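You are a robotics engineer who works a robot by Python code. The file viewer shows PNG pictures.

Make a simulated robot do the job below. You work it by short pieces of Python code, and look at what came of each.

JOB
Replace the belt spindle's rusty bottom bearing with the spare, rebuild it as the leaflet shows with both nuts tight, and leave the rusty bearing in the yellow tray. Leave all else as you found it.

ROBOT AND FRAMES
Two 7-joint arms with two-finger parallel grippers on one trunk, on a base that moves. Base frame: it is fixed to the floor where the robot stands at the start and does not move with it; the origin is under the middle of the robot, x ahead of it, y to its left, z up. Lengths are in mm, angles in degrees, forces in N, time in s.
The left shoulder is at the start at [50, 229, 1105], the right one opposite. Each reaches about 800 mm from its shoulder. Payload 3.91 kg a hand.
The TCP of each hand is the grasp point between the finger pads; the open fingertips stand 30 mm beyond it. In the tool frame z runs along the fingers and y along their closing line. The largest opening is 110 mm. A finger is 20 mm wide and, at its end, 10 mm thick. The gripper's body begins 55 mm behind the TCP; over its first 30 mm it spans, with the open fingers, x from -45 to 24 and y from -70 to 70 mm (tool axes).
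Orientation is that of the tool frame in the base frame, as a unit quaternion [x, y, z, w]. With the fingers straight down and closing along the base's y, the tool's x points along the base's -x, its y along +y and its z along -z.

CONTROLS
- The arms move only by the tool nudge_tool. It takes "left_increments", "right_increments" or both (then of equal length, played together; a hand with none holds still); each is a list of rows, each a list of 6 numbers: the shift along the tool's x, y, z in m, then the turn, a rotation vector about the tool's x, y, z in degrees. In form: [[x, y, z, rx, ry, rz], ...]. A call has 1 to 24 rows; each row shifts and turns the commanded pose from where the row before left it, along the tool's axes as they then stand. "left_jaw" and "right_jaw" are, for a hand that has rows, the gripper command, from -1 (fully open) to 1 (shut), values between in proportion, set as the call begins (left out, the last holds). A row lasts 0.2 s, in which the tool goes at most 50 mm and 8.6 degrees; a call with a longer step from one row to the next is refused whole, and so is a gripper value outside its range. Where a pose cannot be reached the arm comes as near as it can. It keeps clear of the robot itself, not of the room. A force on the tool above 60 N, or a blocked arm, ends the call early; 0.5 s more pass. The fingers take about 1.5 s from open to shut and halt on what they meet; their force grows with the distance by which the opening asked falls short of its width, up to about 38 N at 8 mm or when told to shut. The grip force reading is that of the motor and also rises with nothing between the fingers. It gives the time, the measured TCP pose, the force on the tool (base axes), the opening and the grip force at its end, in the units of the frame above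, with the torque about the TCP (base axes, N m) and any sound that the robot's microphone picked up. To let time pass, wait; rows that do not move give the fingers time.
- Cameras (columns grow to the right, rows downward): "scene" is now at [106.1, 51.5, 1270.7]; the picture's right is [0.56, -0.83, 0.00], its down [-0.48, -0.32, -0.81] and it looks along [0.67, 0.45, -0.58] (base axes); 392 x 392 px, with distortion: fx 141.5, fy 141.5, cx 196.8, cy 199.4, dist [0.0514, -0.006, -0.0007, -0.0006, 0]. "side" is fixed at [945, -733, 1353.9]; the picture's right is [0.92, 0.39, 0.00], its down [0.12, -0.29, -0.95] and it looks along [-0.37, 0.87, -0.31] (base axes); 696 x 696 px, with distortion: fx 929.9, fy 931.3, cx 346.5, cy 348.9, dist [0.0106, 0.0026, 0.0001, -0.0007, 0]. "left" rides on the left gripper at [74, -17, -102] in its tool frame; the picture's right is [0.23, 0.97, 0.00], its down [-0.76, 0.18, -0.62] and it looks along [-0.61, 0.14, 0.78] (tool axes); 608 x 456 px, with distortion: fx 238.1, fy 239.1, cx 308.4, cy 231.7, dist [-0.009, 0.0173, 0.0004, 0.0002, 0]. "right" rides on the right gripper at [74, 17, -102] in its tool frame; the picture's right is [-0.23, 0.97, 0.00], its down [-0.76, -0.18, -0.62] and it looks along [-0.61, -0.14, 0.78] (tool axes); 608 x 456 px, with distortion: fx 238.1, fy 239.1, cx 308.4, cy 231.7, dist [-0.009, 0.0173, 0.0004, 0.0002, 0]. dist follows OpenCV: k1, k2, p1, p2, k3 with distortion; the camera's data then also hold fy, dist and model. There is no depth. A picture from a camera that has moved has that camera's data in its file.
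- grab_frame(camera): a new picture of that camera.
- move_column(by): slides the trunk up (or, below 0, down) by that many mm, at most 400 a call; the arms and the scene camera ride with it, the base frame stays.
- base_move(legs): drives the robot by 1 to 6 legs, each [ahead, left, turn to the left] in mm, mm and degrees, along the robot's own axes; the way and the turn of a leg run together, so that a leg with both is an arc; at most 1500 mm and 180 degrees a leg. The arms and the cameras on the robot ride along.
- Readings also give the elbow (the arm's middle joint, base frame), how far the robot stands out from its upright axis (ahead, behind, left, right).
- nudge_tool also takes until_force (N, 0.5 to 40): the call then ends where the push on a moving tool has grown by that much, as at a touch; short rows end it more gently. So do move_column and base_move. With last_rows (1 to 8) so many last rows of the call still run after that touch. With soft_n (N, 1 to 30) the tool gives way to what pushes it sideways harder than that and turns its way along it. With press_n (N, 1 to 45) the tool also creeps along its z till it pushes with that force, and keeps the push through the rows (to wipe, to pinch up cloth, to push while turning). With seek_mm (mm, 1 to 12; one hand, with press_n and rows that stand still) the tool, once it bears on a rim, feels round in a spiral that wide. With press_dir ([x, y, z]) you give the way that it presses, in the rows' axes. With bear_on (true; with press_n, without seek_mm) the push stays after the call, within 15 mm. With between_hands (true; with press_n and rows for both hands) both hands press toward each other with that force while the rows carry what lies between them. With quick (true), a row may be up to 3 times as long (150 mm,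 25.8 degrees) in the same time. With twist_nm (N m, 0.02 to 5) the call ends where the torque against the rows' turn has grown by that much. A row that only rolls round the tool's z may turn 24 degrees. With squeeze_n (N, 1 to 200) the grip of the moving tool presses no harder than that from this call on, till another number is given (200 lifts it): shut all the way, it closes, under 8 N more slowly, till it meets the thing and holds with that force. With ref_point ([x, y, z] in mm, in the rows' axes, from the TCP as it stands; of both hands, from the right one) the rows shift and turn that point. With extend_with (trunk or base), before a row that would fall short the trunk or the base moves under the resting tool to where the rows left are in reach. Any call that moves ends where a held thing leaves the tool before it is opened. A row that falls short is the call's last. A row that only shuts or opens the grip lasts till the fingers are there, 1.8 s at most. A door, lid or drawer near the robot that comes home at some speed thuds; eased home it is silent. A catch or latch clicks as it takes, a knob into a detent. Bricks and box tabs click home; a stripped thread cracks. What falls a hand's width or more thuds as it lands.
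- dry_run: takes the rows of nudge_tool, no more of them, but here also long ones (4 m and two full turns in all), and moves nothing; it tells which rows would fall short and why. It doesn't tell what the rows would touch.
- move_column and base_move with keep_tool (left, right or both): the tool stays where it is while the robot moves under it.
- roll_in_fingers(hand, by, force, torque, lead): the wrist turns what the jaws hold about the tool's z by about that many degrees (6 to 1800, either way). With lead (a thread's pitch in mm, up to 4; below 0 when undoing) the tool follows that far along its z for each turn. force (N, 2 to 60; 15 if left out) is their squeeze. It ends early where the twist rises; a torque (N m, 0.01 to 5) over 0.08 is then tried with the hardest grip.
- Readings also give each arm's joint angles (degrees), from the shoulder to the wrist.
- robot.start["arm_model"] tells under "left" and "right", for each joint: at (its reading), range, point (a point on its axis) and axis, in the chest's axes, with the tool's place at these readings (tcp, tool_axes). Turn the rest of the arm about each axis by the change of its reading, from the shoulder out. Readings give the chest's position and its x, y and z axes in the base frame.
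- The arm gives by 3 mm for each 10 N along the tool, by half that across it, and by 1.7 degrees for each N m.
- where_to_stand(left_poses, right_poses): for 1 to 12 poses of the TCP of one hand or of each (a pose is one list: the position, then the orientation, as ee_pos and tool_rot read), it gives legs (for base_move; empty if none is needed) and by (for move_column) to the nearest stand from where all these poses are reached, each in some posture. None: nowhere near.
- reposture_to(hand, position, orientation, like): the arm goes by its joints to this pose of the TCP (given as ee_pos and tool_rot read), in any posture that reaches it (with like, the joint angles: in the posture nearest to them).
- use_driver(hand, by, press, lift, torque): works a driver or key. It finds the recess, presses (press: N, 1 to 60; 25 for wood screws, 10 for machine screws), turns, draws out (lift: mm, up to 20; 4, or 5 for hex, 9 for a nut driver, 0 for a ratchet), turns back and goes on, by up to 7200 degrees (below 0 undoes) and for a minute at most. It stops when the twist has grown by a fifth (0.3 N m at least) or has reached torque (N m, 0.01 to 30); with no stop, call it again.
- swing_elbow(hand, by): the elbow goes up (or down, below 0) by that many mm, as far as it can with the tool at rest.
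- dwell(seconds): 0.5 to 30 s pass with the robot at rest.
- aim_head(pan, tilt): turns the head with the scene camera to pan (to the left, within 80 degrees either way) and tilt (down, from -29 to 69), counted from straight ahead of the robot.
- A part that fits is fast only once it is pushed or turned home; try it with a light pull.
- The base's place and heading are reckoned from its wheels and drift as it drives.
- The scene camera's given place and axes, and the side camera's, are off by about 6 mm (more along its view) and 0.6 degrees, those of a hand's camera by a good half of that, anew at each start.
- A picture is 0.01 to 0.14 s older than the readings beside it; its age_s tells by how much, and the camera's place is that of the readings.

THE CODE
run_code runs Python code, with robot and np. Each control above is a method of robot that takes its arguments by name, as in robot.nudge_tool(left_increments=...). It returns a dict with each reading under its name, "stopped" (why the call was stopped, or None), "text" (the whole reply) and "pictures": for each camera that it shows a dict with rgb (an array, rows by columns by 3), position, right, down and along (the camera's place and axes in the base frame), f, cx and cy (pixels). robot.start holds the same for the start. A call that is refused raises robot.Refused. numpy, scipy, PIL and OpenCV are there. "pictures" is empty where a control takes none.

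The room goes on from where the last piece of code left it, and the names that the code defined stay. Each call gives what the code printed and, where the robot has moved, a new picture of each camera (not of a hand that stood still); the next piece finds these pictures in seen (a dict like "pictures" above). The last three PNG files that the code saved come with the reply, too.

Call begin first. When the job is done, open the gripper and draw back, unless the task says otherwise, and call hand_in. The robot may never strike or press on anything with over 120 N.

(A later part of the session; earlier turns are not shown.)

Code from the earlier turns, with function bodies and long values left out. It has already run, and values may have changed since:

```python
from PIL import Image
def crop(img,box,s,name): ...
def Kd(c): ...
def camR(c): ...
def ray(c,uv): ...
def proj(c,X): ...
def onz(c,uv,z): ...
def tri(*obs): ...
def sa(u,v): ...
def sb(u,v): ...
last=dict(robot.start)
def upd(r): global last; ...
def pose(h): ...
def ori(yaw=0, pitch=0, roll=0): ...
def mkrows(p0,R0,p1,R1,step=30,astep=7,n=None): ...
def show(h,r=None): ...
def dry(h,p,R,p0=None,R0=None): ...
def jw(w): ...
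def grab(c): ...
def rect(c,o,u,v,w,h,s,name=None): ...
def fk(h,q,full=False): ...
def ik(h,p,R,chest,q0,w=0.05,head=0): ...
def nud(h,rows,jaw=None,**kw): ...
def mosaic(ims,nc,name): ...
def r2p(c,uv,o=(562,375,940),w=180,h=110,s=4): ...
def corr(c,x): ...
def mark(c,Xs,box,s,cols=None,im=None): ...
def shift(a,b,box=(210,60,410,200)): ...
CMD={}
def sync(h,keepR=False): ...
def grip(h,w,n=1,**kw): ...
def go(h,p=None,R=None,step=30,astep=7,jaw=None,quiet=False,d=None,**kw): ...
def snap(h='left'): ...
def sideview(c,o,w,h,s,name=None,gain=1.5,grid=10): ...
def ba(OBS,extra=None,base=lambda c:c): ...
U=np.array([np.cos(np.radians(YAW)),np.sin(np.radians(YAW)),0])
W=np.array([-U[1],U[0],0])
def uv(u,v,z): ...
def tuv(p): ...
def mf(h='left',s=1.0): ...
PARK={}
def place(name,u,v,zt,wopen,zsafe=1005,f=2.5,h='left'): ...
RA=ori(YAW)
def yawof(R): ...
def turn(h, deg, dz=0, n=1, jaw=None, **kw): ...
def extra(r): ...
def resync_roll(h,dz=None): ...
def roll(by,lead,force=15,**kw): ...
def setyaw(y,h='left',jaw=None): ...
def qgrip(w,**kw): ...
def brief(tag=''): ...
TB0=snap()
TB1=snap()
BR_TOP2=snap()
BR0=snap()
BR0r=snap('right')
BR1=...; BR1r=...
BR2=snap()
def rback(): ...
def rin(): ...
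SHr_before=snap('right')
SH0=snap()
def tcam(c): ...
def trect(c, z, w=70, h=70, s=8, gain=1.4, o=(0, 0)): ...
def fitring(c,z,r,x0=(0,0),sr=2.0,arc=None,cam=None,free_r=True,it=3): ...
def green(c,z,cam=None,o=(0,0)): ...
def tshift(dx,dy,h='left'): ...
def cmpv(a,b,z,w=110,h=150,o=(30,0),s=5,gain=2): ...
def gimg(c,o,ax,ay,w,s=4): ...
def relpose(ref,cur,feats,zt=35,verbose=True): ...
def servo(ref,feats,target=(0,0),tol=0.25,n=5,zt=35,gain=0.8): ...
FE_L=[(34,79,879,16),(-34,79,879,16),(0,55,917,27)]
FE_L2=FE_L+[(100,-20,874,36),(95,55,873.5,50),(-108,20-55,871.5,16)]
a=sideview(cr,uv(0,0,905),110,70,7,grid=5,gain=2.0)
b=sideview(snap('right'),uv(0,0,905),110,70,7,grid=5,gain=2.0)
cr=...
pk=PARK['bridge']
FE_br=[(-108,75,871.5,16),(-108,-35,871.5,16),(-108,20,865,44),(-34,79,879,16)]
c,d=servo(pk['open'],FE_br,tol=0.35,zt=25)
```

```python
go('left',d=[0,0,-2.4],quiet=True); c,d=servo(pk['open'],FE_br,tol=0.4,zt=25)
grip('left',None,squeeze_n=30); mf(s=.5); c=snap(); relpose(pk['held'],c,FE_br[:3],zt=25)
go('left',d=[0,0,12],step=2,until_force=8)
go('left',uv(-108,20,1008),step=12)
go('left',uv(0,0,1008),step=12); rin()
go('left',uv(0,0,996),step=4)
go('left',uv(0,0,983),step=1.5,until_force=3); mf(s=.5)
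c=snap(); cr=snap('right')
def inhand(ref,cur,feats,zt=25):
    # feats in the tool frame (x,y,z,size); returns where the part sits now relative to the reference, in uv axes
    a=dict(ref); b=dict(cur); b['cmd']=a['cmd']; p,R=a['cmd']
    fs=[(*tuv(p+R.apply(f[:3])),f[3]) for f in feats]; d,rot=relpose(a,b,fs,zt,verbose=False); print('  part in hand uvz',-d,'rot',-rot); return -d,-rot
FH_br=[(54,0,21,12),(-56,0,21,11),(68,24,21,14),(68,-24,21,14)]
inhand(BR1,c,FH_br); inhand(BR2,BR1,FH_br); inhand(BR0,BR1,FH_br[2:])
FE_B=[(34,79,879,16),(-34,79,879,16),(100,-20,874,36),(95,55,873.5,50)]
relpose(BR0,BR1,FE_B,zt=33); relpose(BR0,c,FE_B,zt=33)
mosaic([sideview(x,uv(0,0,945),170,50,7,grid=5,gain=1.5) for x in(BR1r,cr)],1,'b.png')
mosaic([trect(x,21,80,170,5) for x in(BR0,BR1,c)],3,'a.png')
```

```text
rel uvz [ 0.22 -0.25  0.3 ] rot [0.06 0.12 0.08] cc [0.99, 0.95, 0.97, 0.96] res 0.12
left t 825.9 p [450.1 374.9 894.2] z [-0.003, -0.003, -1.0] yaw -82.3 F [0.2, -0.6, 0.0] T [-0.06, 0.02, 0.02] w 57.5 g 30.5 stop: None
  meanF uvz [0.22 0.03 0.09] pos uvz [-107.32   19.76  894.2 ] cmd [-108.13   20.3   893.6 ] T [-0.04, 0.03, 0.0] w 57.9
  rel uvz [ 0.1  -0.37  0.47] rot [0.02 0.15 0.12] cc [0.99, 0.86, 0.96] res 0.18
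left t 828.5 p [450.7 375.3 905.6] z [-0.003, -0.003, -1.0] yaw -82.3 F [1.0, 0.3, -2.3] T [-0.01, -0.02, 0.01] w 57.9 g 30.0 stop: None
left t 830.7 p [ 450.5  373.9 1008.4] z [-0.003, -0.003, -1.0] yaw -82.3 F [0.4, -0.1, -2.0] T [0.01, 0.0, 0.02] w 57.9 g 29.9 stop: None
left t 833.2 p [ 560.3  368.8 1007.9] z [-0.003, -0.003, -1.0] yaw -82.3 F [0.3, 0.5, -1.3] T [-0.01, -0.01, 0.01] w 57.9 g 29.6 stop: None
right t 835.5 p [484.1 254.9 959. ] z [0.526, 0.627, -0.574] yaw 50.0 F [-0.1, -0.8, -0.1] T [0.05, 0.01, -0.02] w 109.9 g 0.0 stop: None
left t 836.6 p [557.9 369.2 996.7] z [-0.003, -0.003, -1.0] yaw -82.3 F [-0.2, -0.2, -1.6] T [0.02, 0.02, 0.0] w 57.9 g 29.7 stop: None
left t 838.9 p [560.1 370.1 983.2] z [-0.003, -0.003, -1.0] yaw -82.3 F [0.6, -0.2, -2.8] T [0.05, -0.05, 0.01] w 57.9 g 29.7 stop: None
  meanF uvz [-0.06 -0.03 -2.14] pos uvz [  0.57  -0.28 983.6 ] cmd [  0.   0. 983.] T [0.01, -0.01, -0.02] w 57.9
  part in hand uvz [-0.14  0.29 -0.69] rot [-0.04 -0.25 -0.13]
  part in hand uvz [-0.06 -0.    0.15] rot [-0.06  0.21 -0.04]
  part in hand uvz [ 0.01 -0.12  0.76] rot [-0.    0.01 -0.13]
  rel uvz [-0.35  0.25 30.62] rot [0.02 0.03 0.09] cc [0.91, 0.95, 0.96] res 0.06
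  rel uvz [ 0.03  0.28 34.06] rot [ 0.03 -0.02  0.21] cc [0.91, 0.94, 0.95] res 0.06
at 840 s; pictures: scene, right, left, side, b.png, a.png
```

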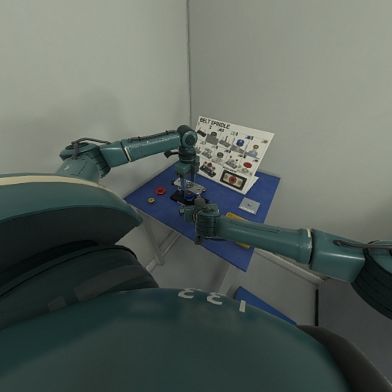

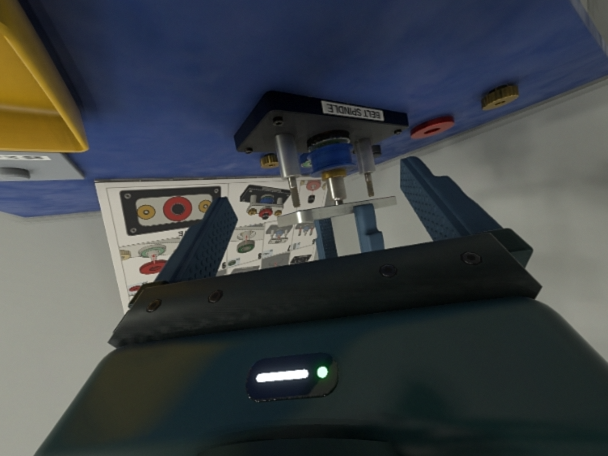

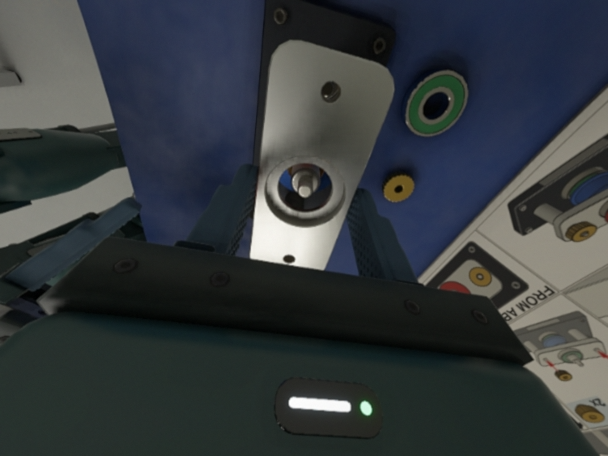

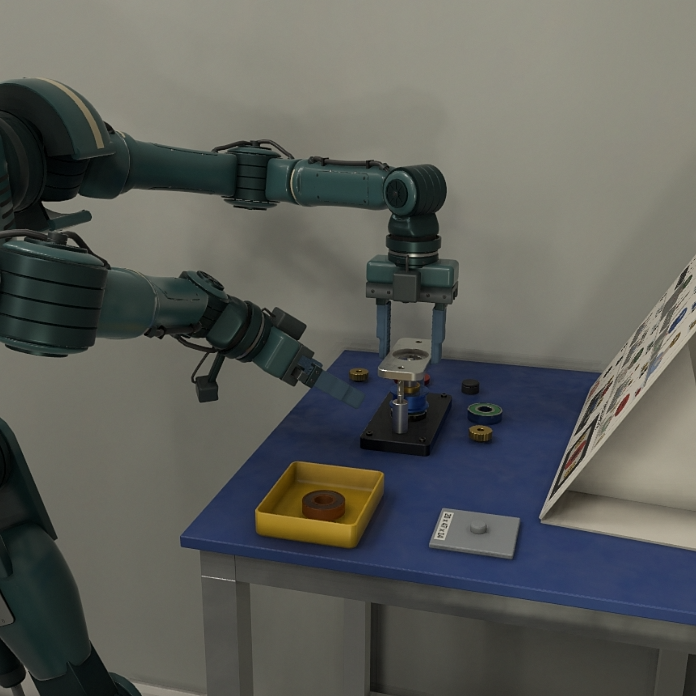

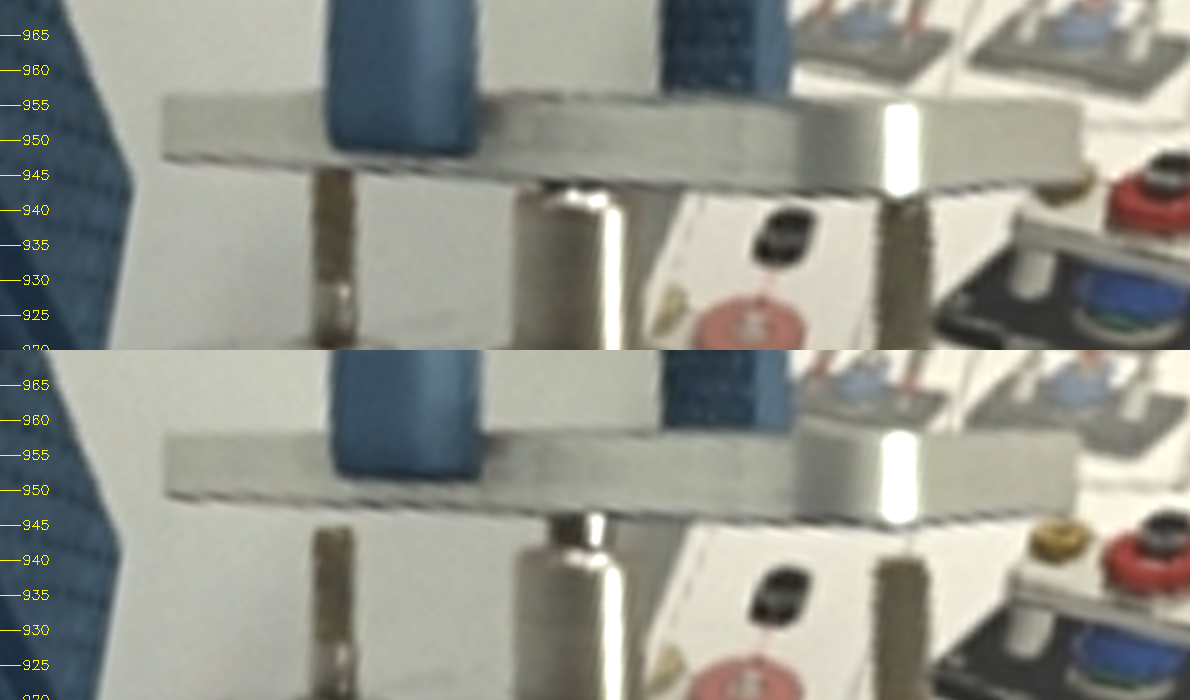

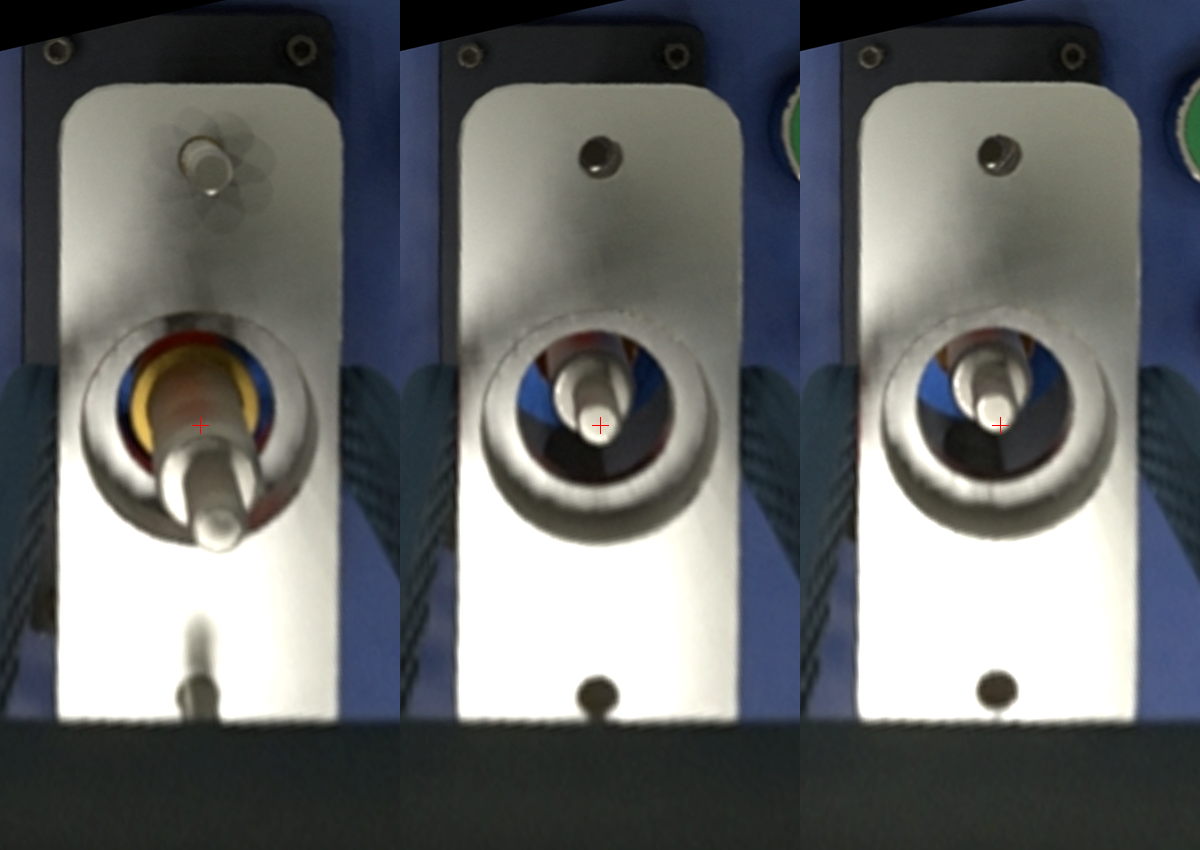

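```python
go('left',d=[0,0,-1.5],quiet=True)
c,d=servo(BR0,FE_B,(0.1,-0.2),tol=0.25,zt=33)
r=go('left',d=[0,0,-10],step=0.5,until_force=4); mf(s=.5); c=snap(); d,_=relpose(BR0,c,FE_B,zt=33)
if not r['stopped']:
    r=go('left',d=[0,0,-26],step=1.1,until_force=5); mf(s=.5); c=snap(); d,_=relpose(BR0,c,FE_B,zt=33)
cr=snap('right')
mosaic([sideview(x,uv(0,0,930),170,60,7,grid=5,gain=1.5) for x in(BR0r,cr)],1,'b.png')
```

```text
rel uvz [ 0.12  0.37 32.49] rot [ 0.03 -0.01  0.23] cc [0.88, 0.94, 0.96] res 0.07
  rel uvz [ 0.14  0.33 32.5 ] rot [ 0.03 -0.01  0.22] cc [0.9, 0.94, 0.95] res 0.06
  rel uvz [ 0.03 -0.59 32.47] rot [ 0.03 -0.01  0.2 ] cc [0.9, 0.95, 0.95] res 0.06
  rel uvz [ 0.04 -0.49 32.83] rot [ 0.02 -0.01  0.23] cc [0.89, 0.95, 0.96] res 0.05
  rel uvz [ 0.03 -0.58 32.84] rot [0.01 0.01 0.21] cc [0.88, 0.94, 0.96] res 0.04
left t 849.5 p [559.4 369.8 973.5] z [-0.001, -0.004, -1.0] yaw -82.3 F [0.5, -1.5, -1.0] T [-0.04, -0.01, 0.0] w 57.9 g 29.2 stop: None
  meanF uvz [ 0.18 -1.13 -1.43] pos uvz [  0.31   0.06 973.3 ] cmd [  0.06  -0.34 971.5 ] T [-0.01, 0.01, 0.02] w 57.9
  rel uvz [-0.12  0.18 22.92] rot [ 0.02 -0.02  0.16] cc [0.89, 0.94, 0.97] res 0.05
  >> stopped in row 15 (left hand): the force on the tool changed by as much as was asked; the commanded pose now lies on the row's line, as far along as the tool got
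left t 854.1 p [560.4 368.5 959.7] z [-0.001, -0.002, -1.0] yaw -82.3 F [-0.4, -0.3, -0.1] T [0.0, 0.02, 0.02] w 57.9 g 29.3 stop: stopped in row 15 (left hand): the force on the tool changed by as much as was asked; the commanded pose now lies on the row's line, as far along as the tool got
  meanF uvz [ 0.16  0.23 -0.05] pos uvz [  1.13  -1.36 959.7 ] cmd [  0.06  -0.34 959.7 ] T [-0.03, -0.01, 0.03] w 57.9
  rel uvz [ 0.04  0.22 10.2 ] rot [ 0.04 -0.03  0.2 ] cc [0.89, 0.95, 0.97] res 0.06
at 856 s; pictures: scene, left, side, b.png
```

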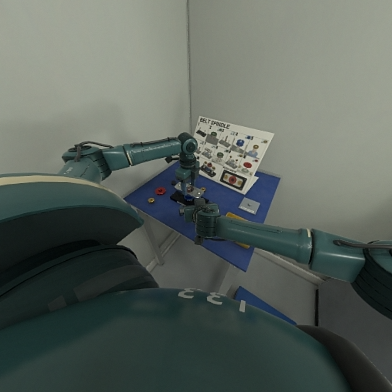

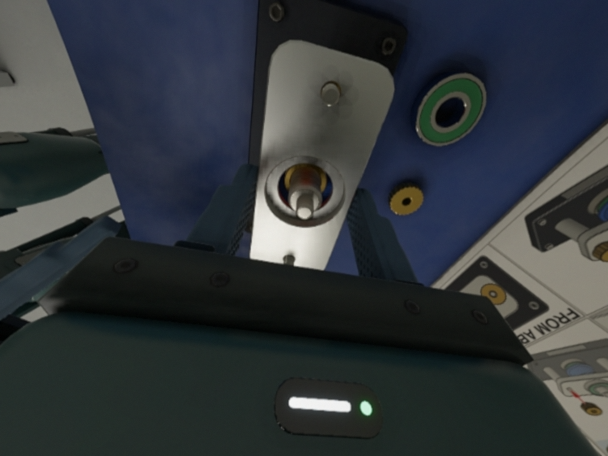

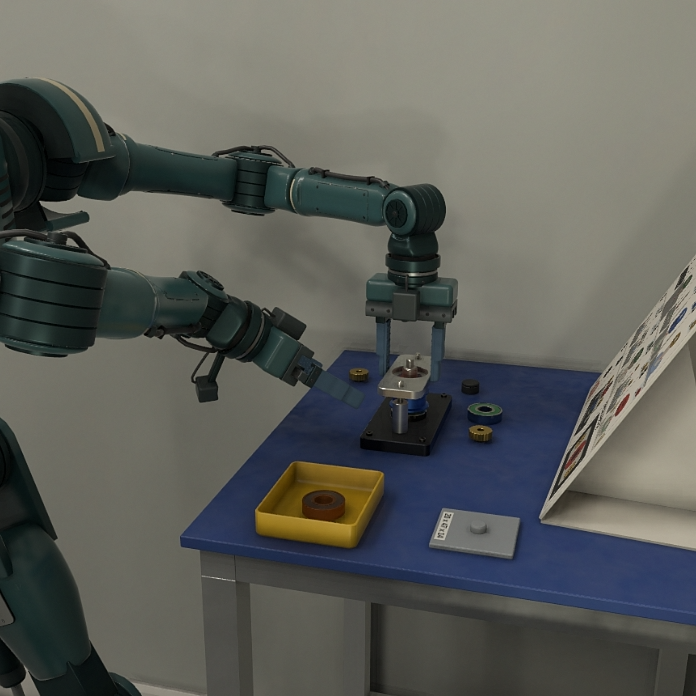

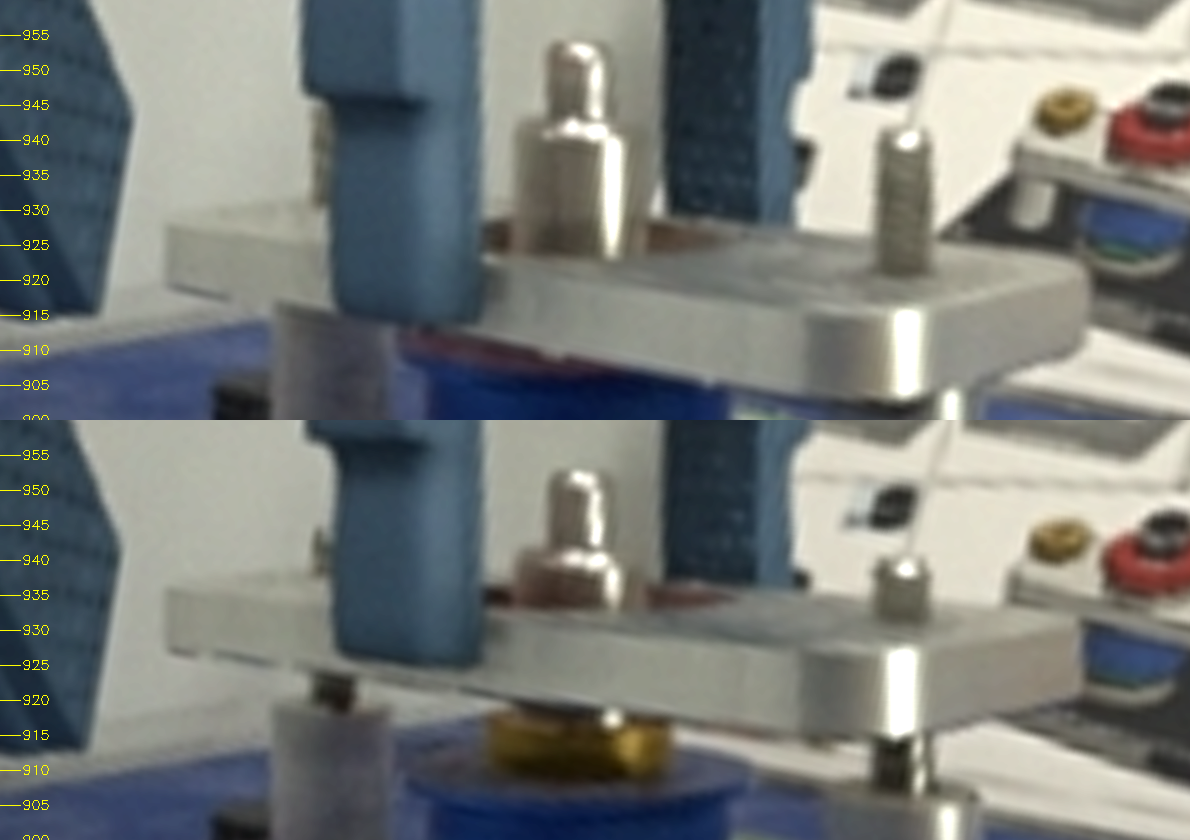

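```python
inhand(BR1,c,FH_br[2:])
go('left',d=-0.6*W,quiet=True); mf(s=.5); c=snap(); d,_=relpose(BR0,c,FE_B,zt=33)
r=go('left',d=[0,0,-13],step=0.55,until_force=6); mf(s=.5); c=snap(); d,_=relpose(BR0,c,FE_B,zt=33)
cr=snap('right')
mosaic([sideview(x,uv(0,0,930),170,60,7,grid=5,gain=1.5) for x in(BR0r,cr)],1,'b.png')
```

```text
part in hand uvz [0.01 0.22 0.06] rot [ 0.    0.   -0.48]
  meanF uvz [ 0.21 -0.21 -2.15] pos uvz [  1.13  -1.36 959.9 ] cmd [  0.06  -0.94 959.7 ] T [-0.02, 0.01, 0.01] w 57.9
  rel uvz [ 0.07  0.1  10.46] rot [ 0.04 -0.02  0.18] cc [0.93, 0.95, 0.97] res 0.06
  >> stopped in row 8 (left hand): the force on the tool changed by as much as was asked; the commanded pose now lies on the row's line, as far along as the tool got
left t 859.2 p [558.9 368.9 959.1] z [-0.002, 0.004, -1.0] yaw -82.3 F [-0.4, 0.3, -1.6] T [0.02, -0.01, 0.03] w 57.9 g 29.6 stop: stopped in row 8 (left hand): the force on the tool changed by as much as was asked; the commanded pose now lies on the row's line, as far along as the tool got
  meanF uvz [ 0.03 -0.07 -1.61] pos uvz [ -0.46  -0.44 959.5 ] cmd [  0.06  -0.94 959.1 ] T [0.03, -0.02, 0.01] w 57.9
  rel uvz [ 0.33  0.02 10.16] rot [-0.01  0.03  0.07] cc [0.92, 0.94, 0.97] res 0.03
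at 861 s; pictures: scene, side, b.png
```

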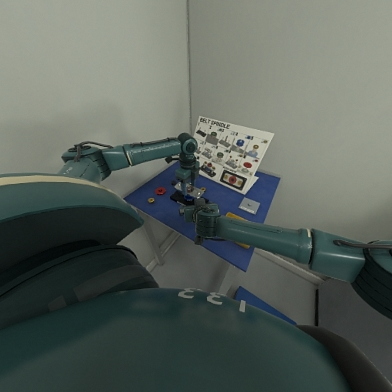

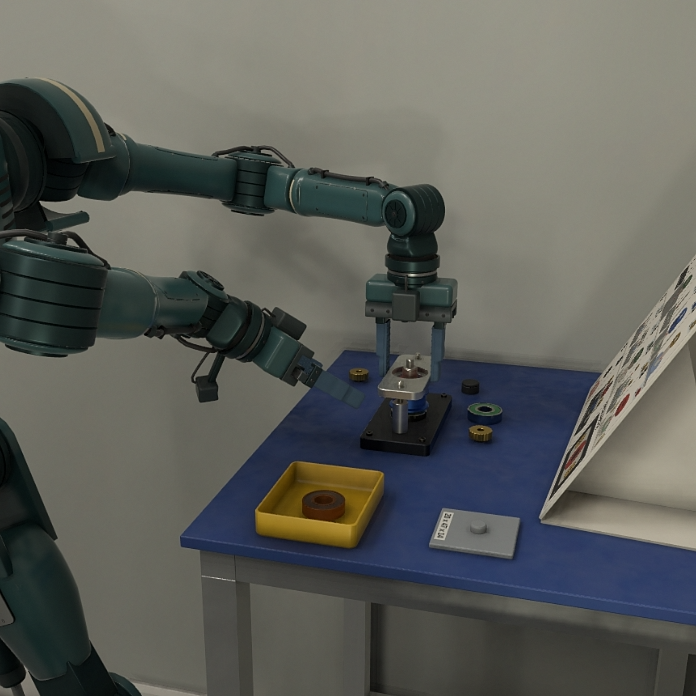

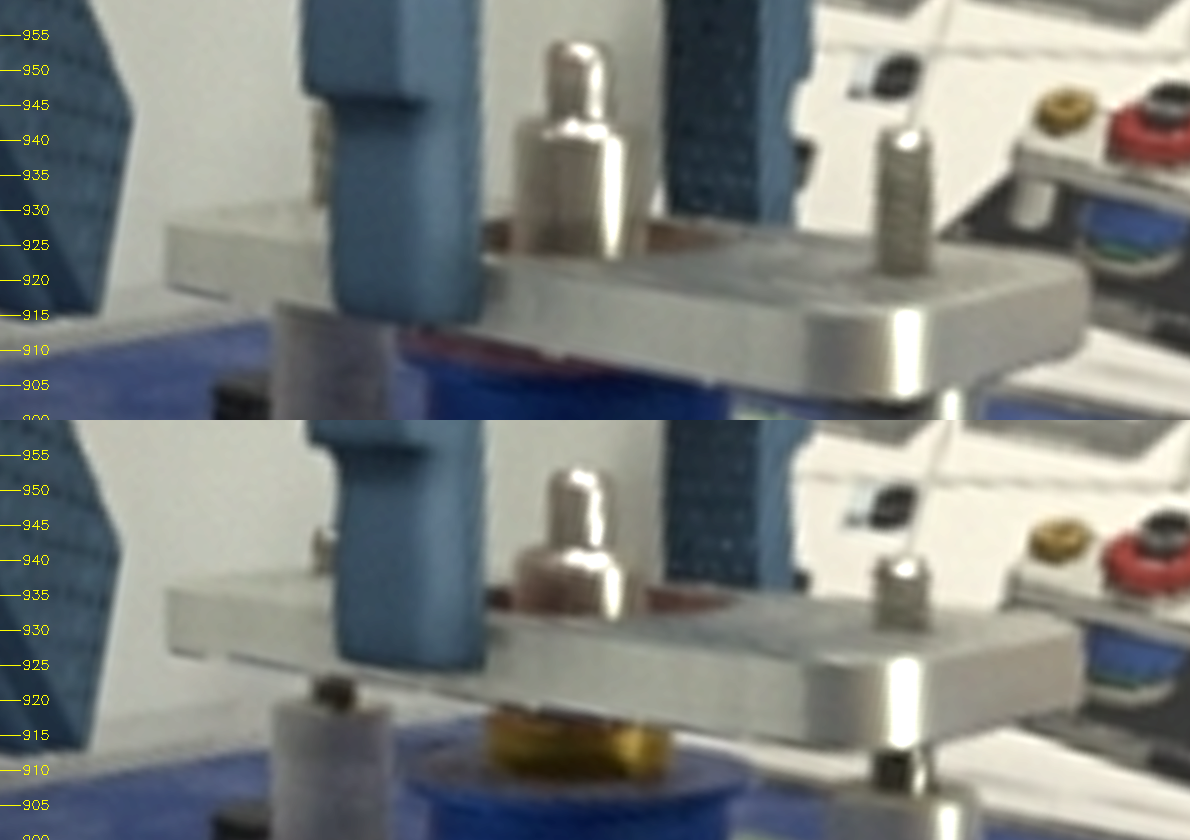

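```python
Image.fromarray(np.hstack([trect(x,21,24,24,25,2.0,(54,0)) for x in(BR0,BR1,c)])).save('a.png')
Image.fromarray(np.hstack([trect(x,21,30,30,20,0.9,(-53,0)) for x in(BR0,BR1,c)])).save('c.png')
inhand(BR1,c,FH_br[2:]); inhand(BR1,c,FH_br[2:]+[(0,0,21,54)])
```

```text
part in hand uvz [0.01 0.2  0.21] rot [ 0.    0.   -0.37]
  part in hand uvz [ 0.1   0.27 -0.72] rot [-0.03  0.18 -0.38]
at 861 s; pictures: a.png, c.png
```

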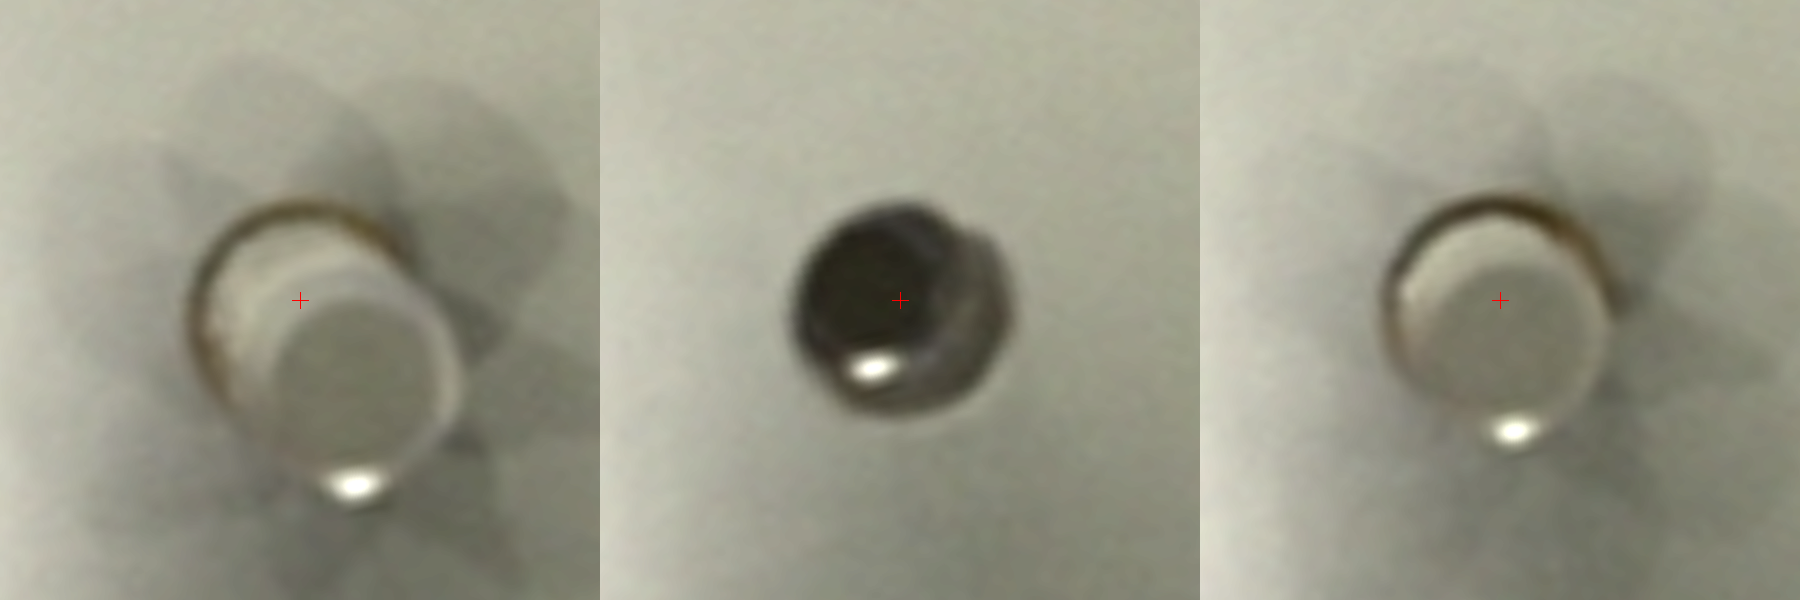

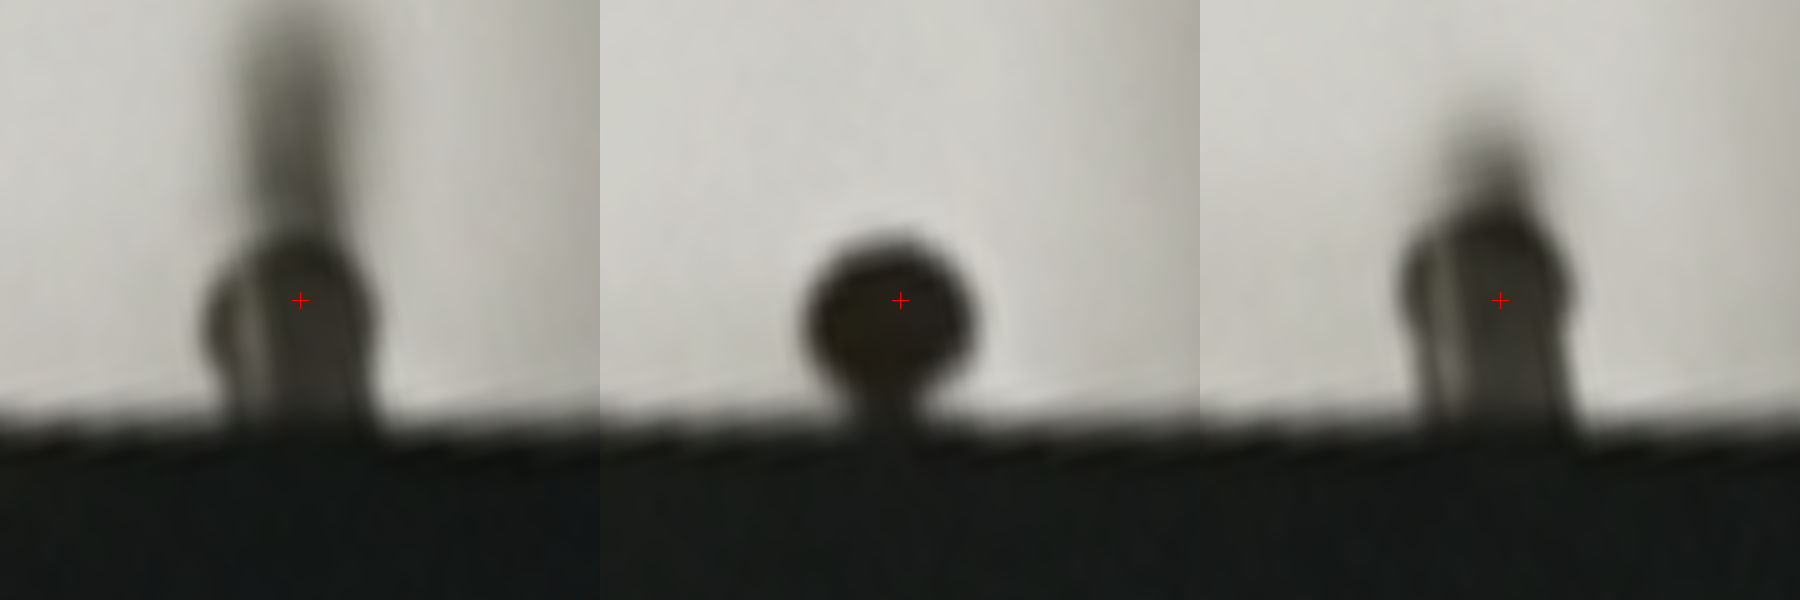

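```python
go('left',d=[0,0,1.5],quiet=True)
go('left',d=-0.5*W-0.5*U,quiet=True); mf(s=.5); c=snap(); d,_=relpose(BR0,c,FE_B,zt=33); a=trect(c,21,24,24,25,2.0,(54,0))
r=go('left',d=[0,0,-14],step=0.6,until_force=5); mf(s=.5); c=snap(); d,_=relpose(BR0,c,FE_B,zt=33)
cr=snap('right'); Image.fromarray(np.hstack([a,trect(c,21,24,24,25,2.0,(54,0))])).save('a.png')
mosaic([sideview(x,uv(0,0,930),170,60,7,grid=5,gain=1.5) for x in(BR0r,cr)],1,'b.png')
```

```text
meanF uvz [ 0.33  0.28 -1.53] pos uvz [ -0.35  -1.06 961.  ] cmd [ -0.44  -1.44 960.6 ] T [-0.02, 0.02, -0.02] w 57.9
  rel uvz [-0.03 -0.46 11.12] rot [-0.    0.03  0.08] cc [0.9, 0.93, 0.97] res 0.03
  >> stopped in row 23 (left hand): the force on the tool changed by as much as was asked; the commanded pose now lies on the row's line, as far along as the tool got
left t 867.7 p [560.1 369.1 950.4] z [0.005, -0.01, -1.0] yaw -82.3 F [-0.7, -0.2, -2.0] T [0.0, -0.03, -0.03] w 57.9 g 29.6 stop: stopped in row 23 (left hand): the force on the tool changed by as much as was asked; the commanded pose now lies on the row's line, as far along as the tool got
  meanF uvz [ 0.46  0.51 -0.95] pos uvz [  0.77  -1.01 950.5 ] cmd [ -0.44  -1.44 950.4 ] T [-0.09, -0.02, 0.04] w 57.9
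  rel uvz [-0.41 -0.32  0.72] rot [ 0.  0. -0.] cc [0.94, 0.94, 0.97] res 0.04
at 869 s; pictures: scene, left, side, a.png, b.png
```

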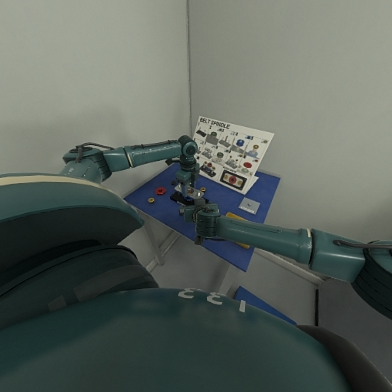

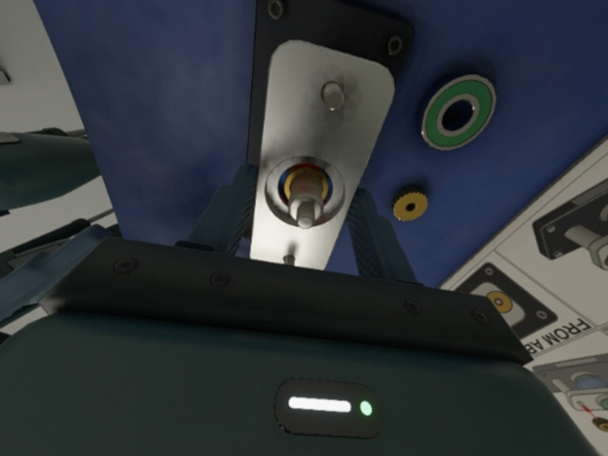

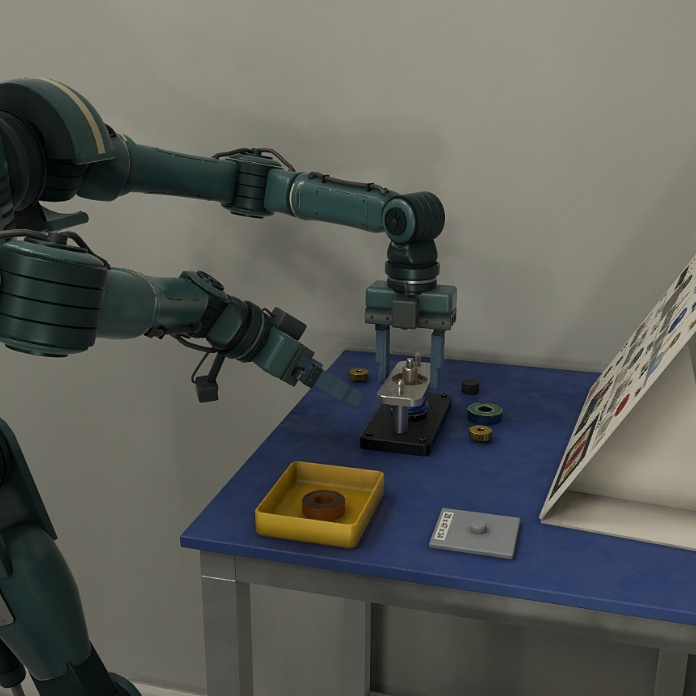

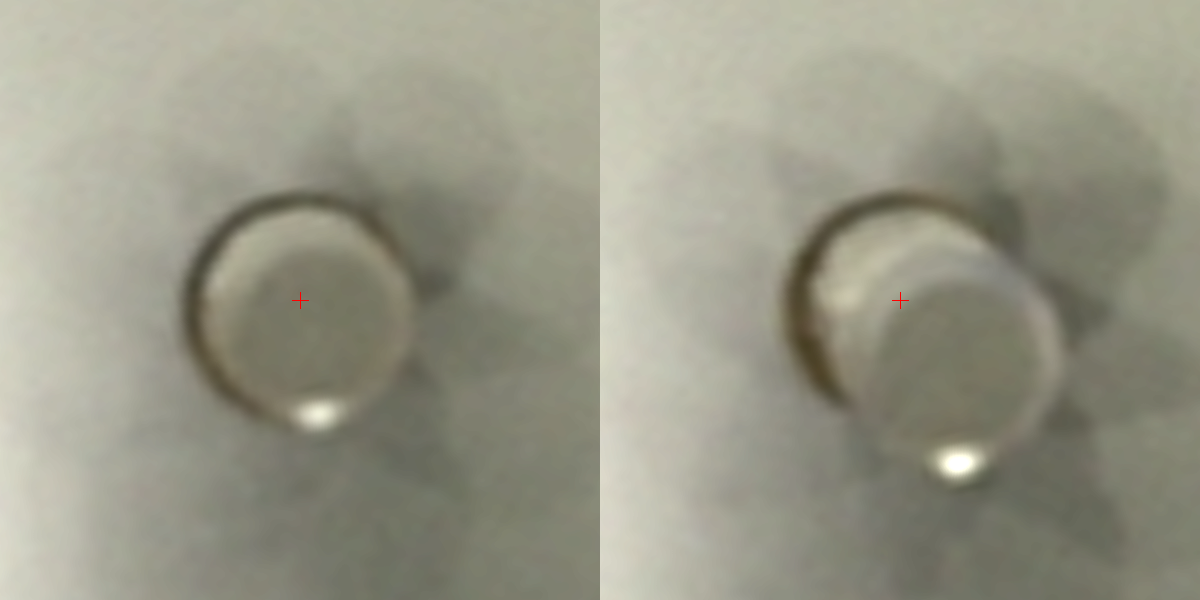

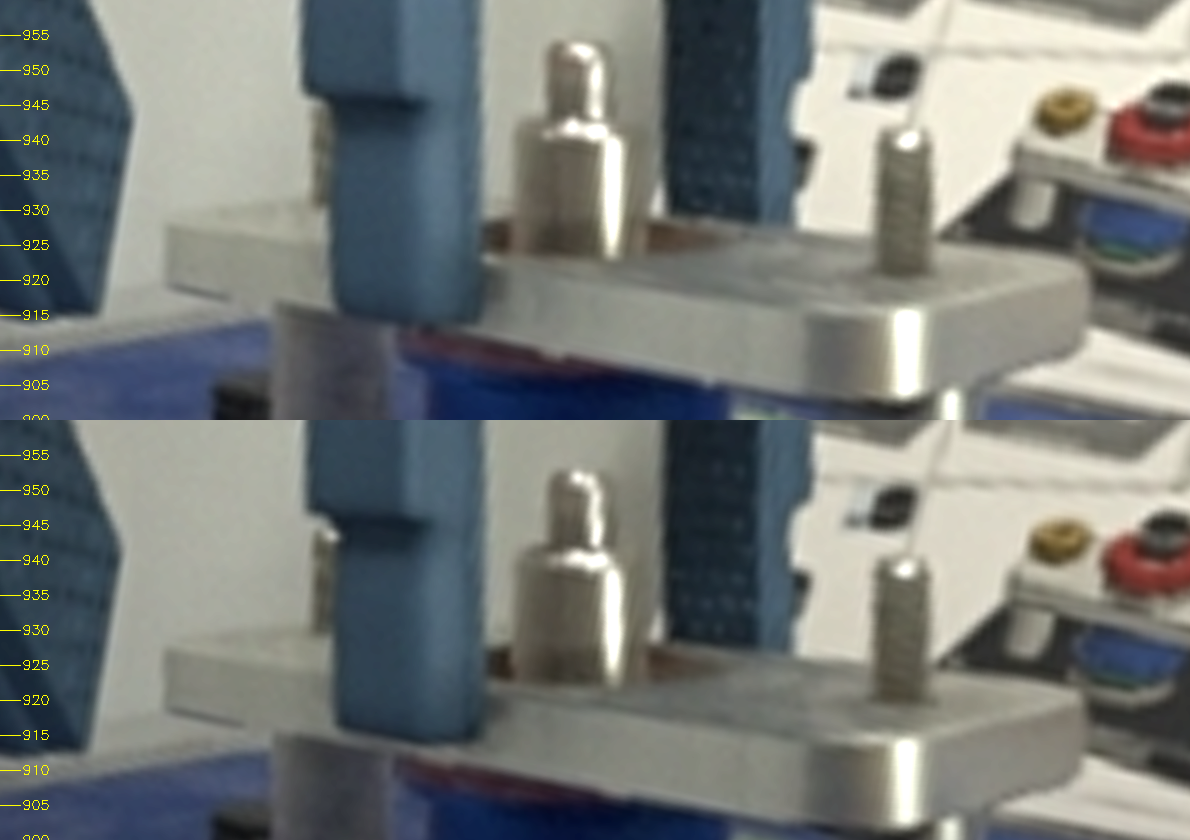

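```python
go('left',d=0.4*U,quiet=True); r=go('left',d=[0,0,-3],step=0.4,until_force=6); mf(s=.5); c=snap(); relpose(BR0,c,FE_B,zt=33)
grip('left',70,2); mf(s=.5)
go('left',d=[0,0,52],step=6); BR_TOP3=snap(); cr=snap('right')
mosaic([rect(x,uv(0,0,927),-W,U,180,80,6) for x in(BR_TOP2,BR_TOP3)],1,'a.png')
pk=PARK['tbrg']
go('left',uv(0,0,1010),RA,jaw=jw(58)); TB_E=snap()
go('left',uv(95,55,1010),step=15)
go('left',uv(95,55,924),step=12); c=snap()
FE_tb=[(95,55,873.5,50),(100,-20,874,36),(60,150,876,32),(34,79,879,16)]
relpose(pk['up'],c,FE_tb,zt=50)
go('left',uv(95,55,900),step=3,until_force=3)
c,d=servo(pk['open'],FE_tb,tol=0.35,zt=25)
```

```text
left t 871.3 p [560.2 368.7 950.2] z [0.0, -0.006, -1.0] yaw -82.3 F [-0.5, 2.2, 4.1] T [-0.16, 0.04, 0.08] w 57.9 g 29.9 stop: None
  meanF uvz [-0.45  2.19  3.6 ] pos uvz [  0.96  -1.14 950.2 ] cmd [ -0.04  -1.44 947.4 ] T [-0.16, 0.03, -0.01] w 57.9
  rel uvz [-0.24 -0.61  0.25] rot [-0.   -0.05  0.1 ] cc [0.92, 0.96, 0.97] res 0.05
left t 873.5 p [560.3 368.6 950.2] z [0.0, -0.006, -1.0] yaw -82.3 F [0.9, 0.8, 0.1] T [-0.04, 0.02, 0.0] w 69.5 g 0.1 stop: None
  meanF uvz [0.12 0.06 0.09] pos uvz [  0.96  -1.14 950.2 ] cmd [ -0.04  -1.44 947.4 ] T [0.01, 0.01, -0.02] w 69.5
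left t 876.2 p [559.1 368.8 998.6] z [-0.001, -0.007, -1.0] yaw -82.3 F [-0.8, 0.0, -0.6] T [-0.02, 0.01, -0.02] w 69.5 g 0.0 stop: None
left t 880.2 p [ 560.7  369.  1010. ] z [0.0, 0.0, -1.0] yaw 7.7 F [-1.2, -0.1, -0.3] T [-0.04, 0.01, -0.01] w 58.4 g 0.0 stop: None
left t 882.7 p [ 646.   436.9 1009.2] z [-0.002, -0.0, -1.0] yaw 7.5 F [0.0, 0.4, -0.2] T [0.01, -0.04, 0.01] w 58.4 g 0.1 stop: None
left t 884.6 p [648.1 436.6 922.1] z [-0.002, -0.0, -1.0] yaw 7.6 F [0.0, -0.9, 1.1] T [-0.04, 0.01, 0.03] w 58.4 g 0.1 stop: None
  rel uvz [ 1.78  1.53 -0.41] rot [-0.11  0.28  0.25] cc [0.93, 0.95, 0.9, 0.89] res 0.48
left t 887.0 p [646.6 436.3 898.2] z [-0.002, -0.0, -1.0] yaw 7.5 F [0.7, -0.4, -0.3] T [0.01, 0.02, 0.01] w 58.4 g 0.1 stop: None
  rel uvz [0.83 0.17 0.99] rot [-0.14  0.07  0.25] cc [0.94, 0.95, 0.91, 0.96] res 0.09
  rel uvz [0.92 0.29 1.17] rot [-0.15  0.09  0.23] cc [0.94, 0.95, 0.9, 0.94] res 0.1
  !! off cmd [ 0.96 -0.68 -2.8 ] [-0.01  0.11 -0.13]
  rel uvz [-0.21 -0.16  0.31] rot [-0.2  -0.37  0.25] cc [0.95, 0.93, 0.91, 0.9] res 0.59
at 889 s; pictures: scene, left, side, a.png
```

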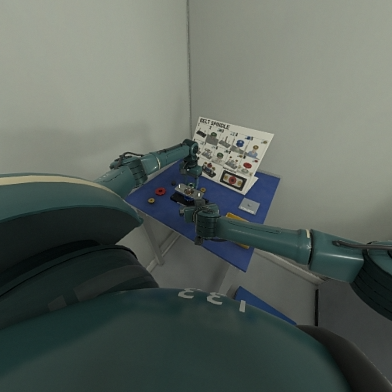

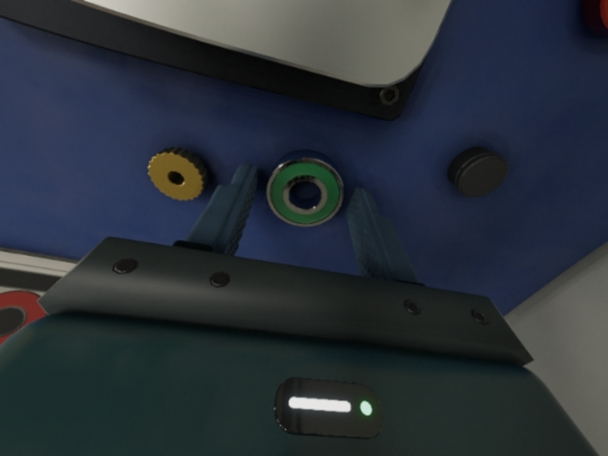

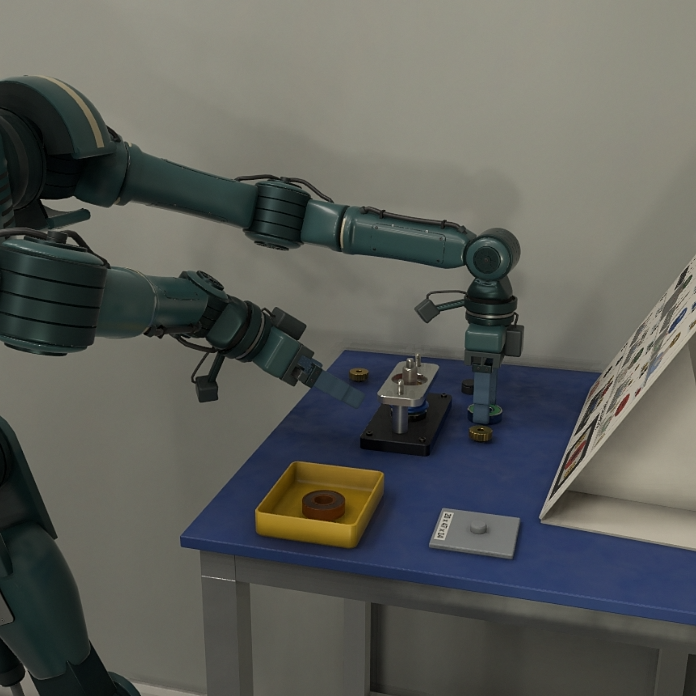

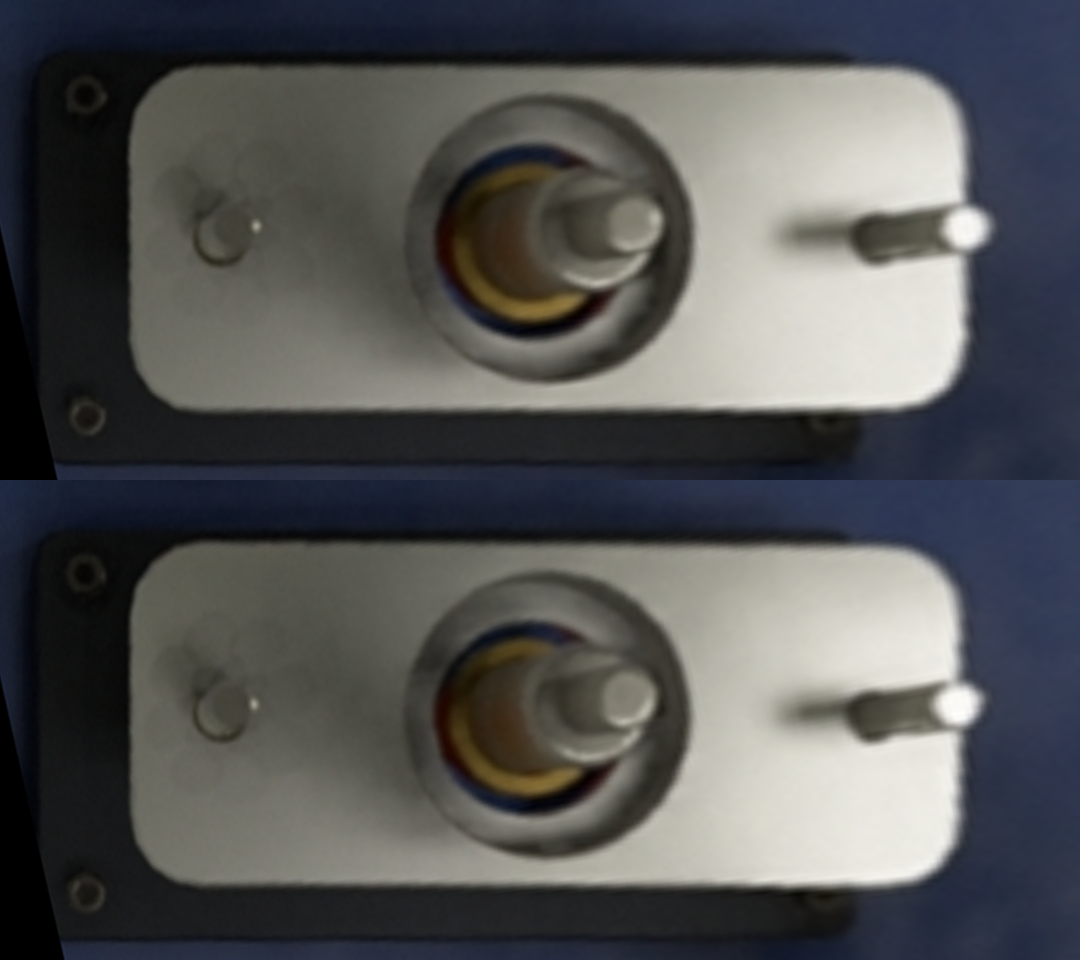

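```python
grip('left',None,squeeze_n=25); mf(s=.5); c=snap(); print(green(c,24.5),green(TB0,24.5),green(TB1,24.5))
go('left',d=[0,0,10],step=2,until_force=6)
go('left',uv(95,55,1010),step=12)
go('left',uv(0,0,1010),step=12)
go('left',uv(0,0,990),step=3,until_force=3); mf(s=.5)
FE_A=[(-34,79,879,16),(-34,-79,879,16),(0,55,940,14),(0,-55,940,14),(-110,150,874,36),(-30,165,870,58)]
c=snap(); relpose(TB0,TB1,FE_A,zt=35); relpose(TB0,c,FE_A,zt=35); print(green(c,24.5),fitring(c,24.5,13.5,(-1.7,0),sr=1),fitring(TB1,24.5,13.5,(-1.7,0),sr=1))
Image.fromarray(np.hstack([trect(x,24.5) for x in(TB0,TB1,c)])).save('a.png')
sideview(snap('right'),uv(0,0,945),110,60,8,'b.png',grid=5);
```

```text
left t 890.2 p [645.6 435.8 897.4] z [-0.002, -0.0, -1.0] yaw 7.6 F [-0.1, 0.6, 0.0] T [-0.02, -0.03, -0.02] w 46.5 g 21.6 stop: None
  meanF uvz [ 0.01 -0.18  0.28] pos uvz [ 94.58  53.91 897.4 ] cmd [ 93.6   54.63 900.  ] T [0.02, 0.02, -0.01] w 46.5
[-1.66 -0.05 20.67] [-1.71 -0.04 20.64] [-1.78 -0.02 20.75]
left t 892.6 p [643.9 435.6 908.3] z [-0.002, -0.0, -1.0] yaw 7.6 F [0.4, -0.1, -1.2] T [-0.03, 0.01, 0.03] w 46.5 g 22.0 stop: None
  !! off cmd [ 1.93 -1.83 -1.7 ] [-0.01  0.11 -0.13]
left t 894.7 p [ 647.8  435.1 1008.3] z [-0.002, -0.0, -1.0] yaw 7.6 F [0.5, 0.4, -0.7] T [-0.04, -0.01, -0.01] w 46.5 g 22.2 stop: None
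left t 897.1 p [ 560.   370.2 1009.4] z [-0.002, -0.002, -1.0] yaw 7.5 F [-0.1, 1.0, -0.5] T [-0.03, -0.01, 0.01] w 46.5 g 21.4 stop: None
left t 898.9 p [560.3 370.1 988.9] z [-0.004, -0.002, -1.0] yaw 7.5 F [0.5, 0.1, -0.8] T [0.02, 0.0, 0.01] w 46.5 g 22.1 stop: None
  meanF uvz [ 0.37  0.1  -1.  ] pos uvz [  1.22   0.04 988.9 ] cmd [  0.   0. 990.] T [0.0, 0.01, 0.03] w 46.5
  rel uvz [-0.33  0.06 46.94] rot [ 0.35 -0.01  0.04] cc [0.85, 0.85, 0.71, 0.55, 0.88] res 0.29
  rel uvz [ 1.9   1.12 31.27] rot [0.16 0.08 0.32] cc [0.86, 0.87, 0.73, 0.58, 0.9] res 0.34
[-1.68 -0.01 20.67] [-1.97 -0.05 13.38  0.1 ] [-2.08  0.03 13.41  0.1 ]
at 900 s; pictures: scene, left, side, a.png, b.png
```

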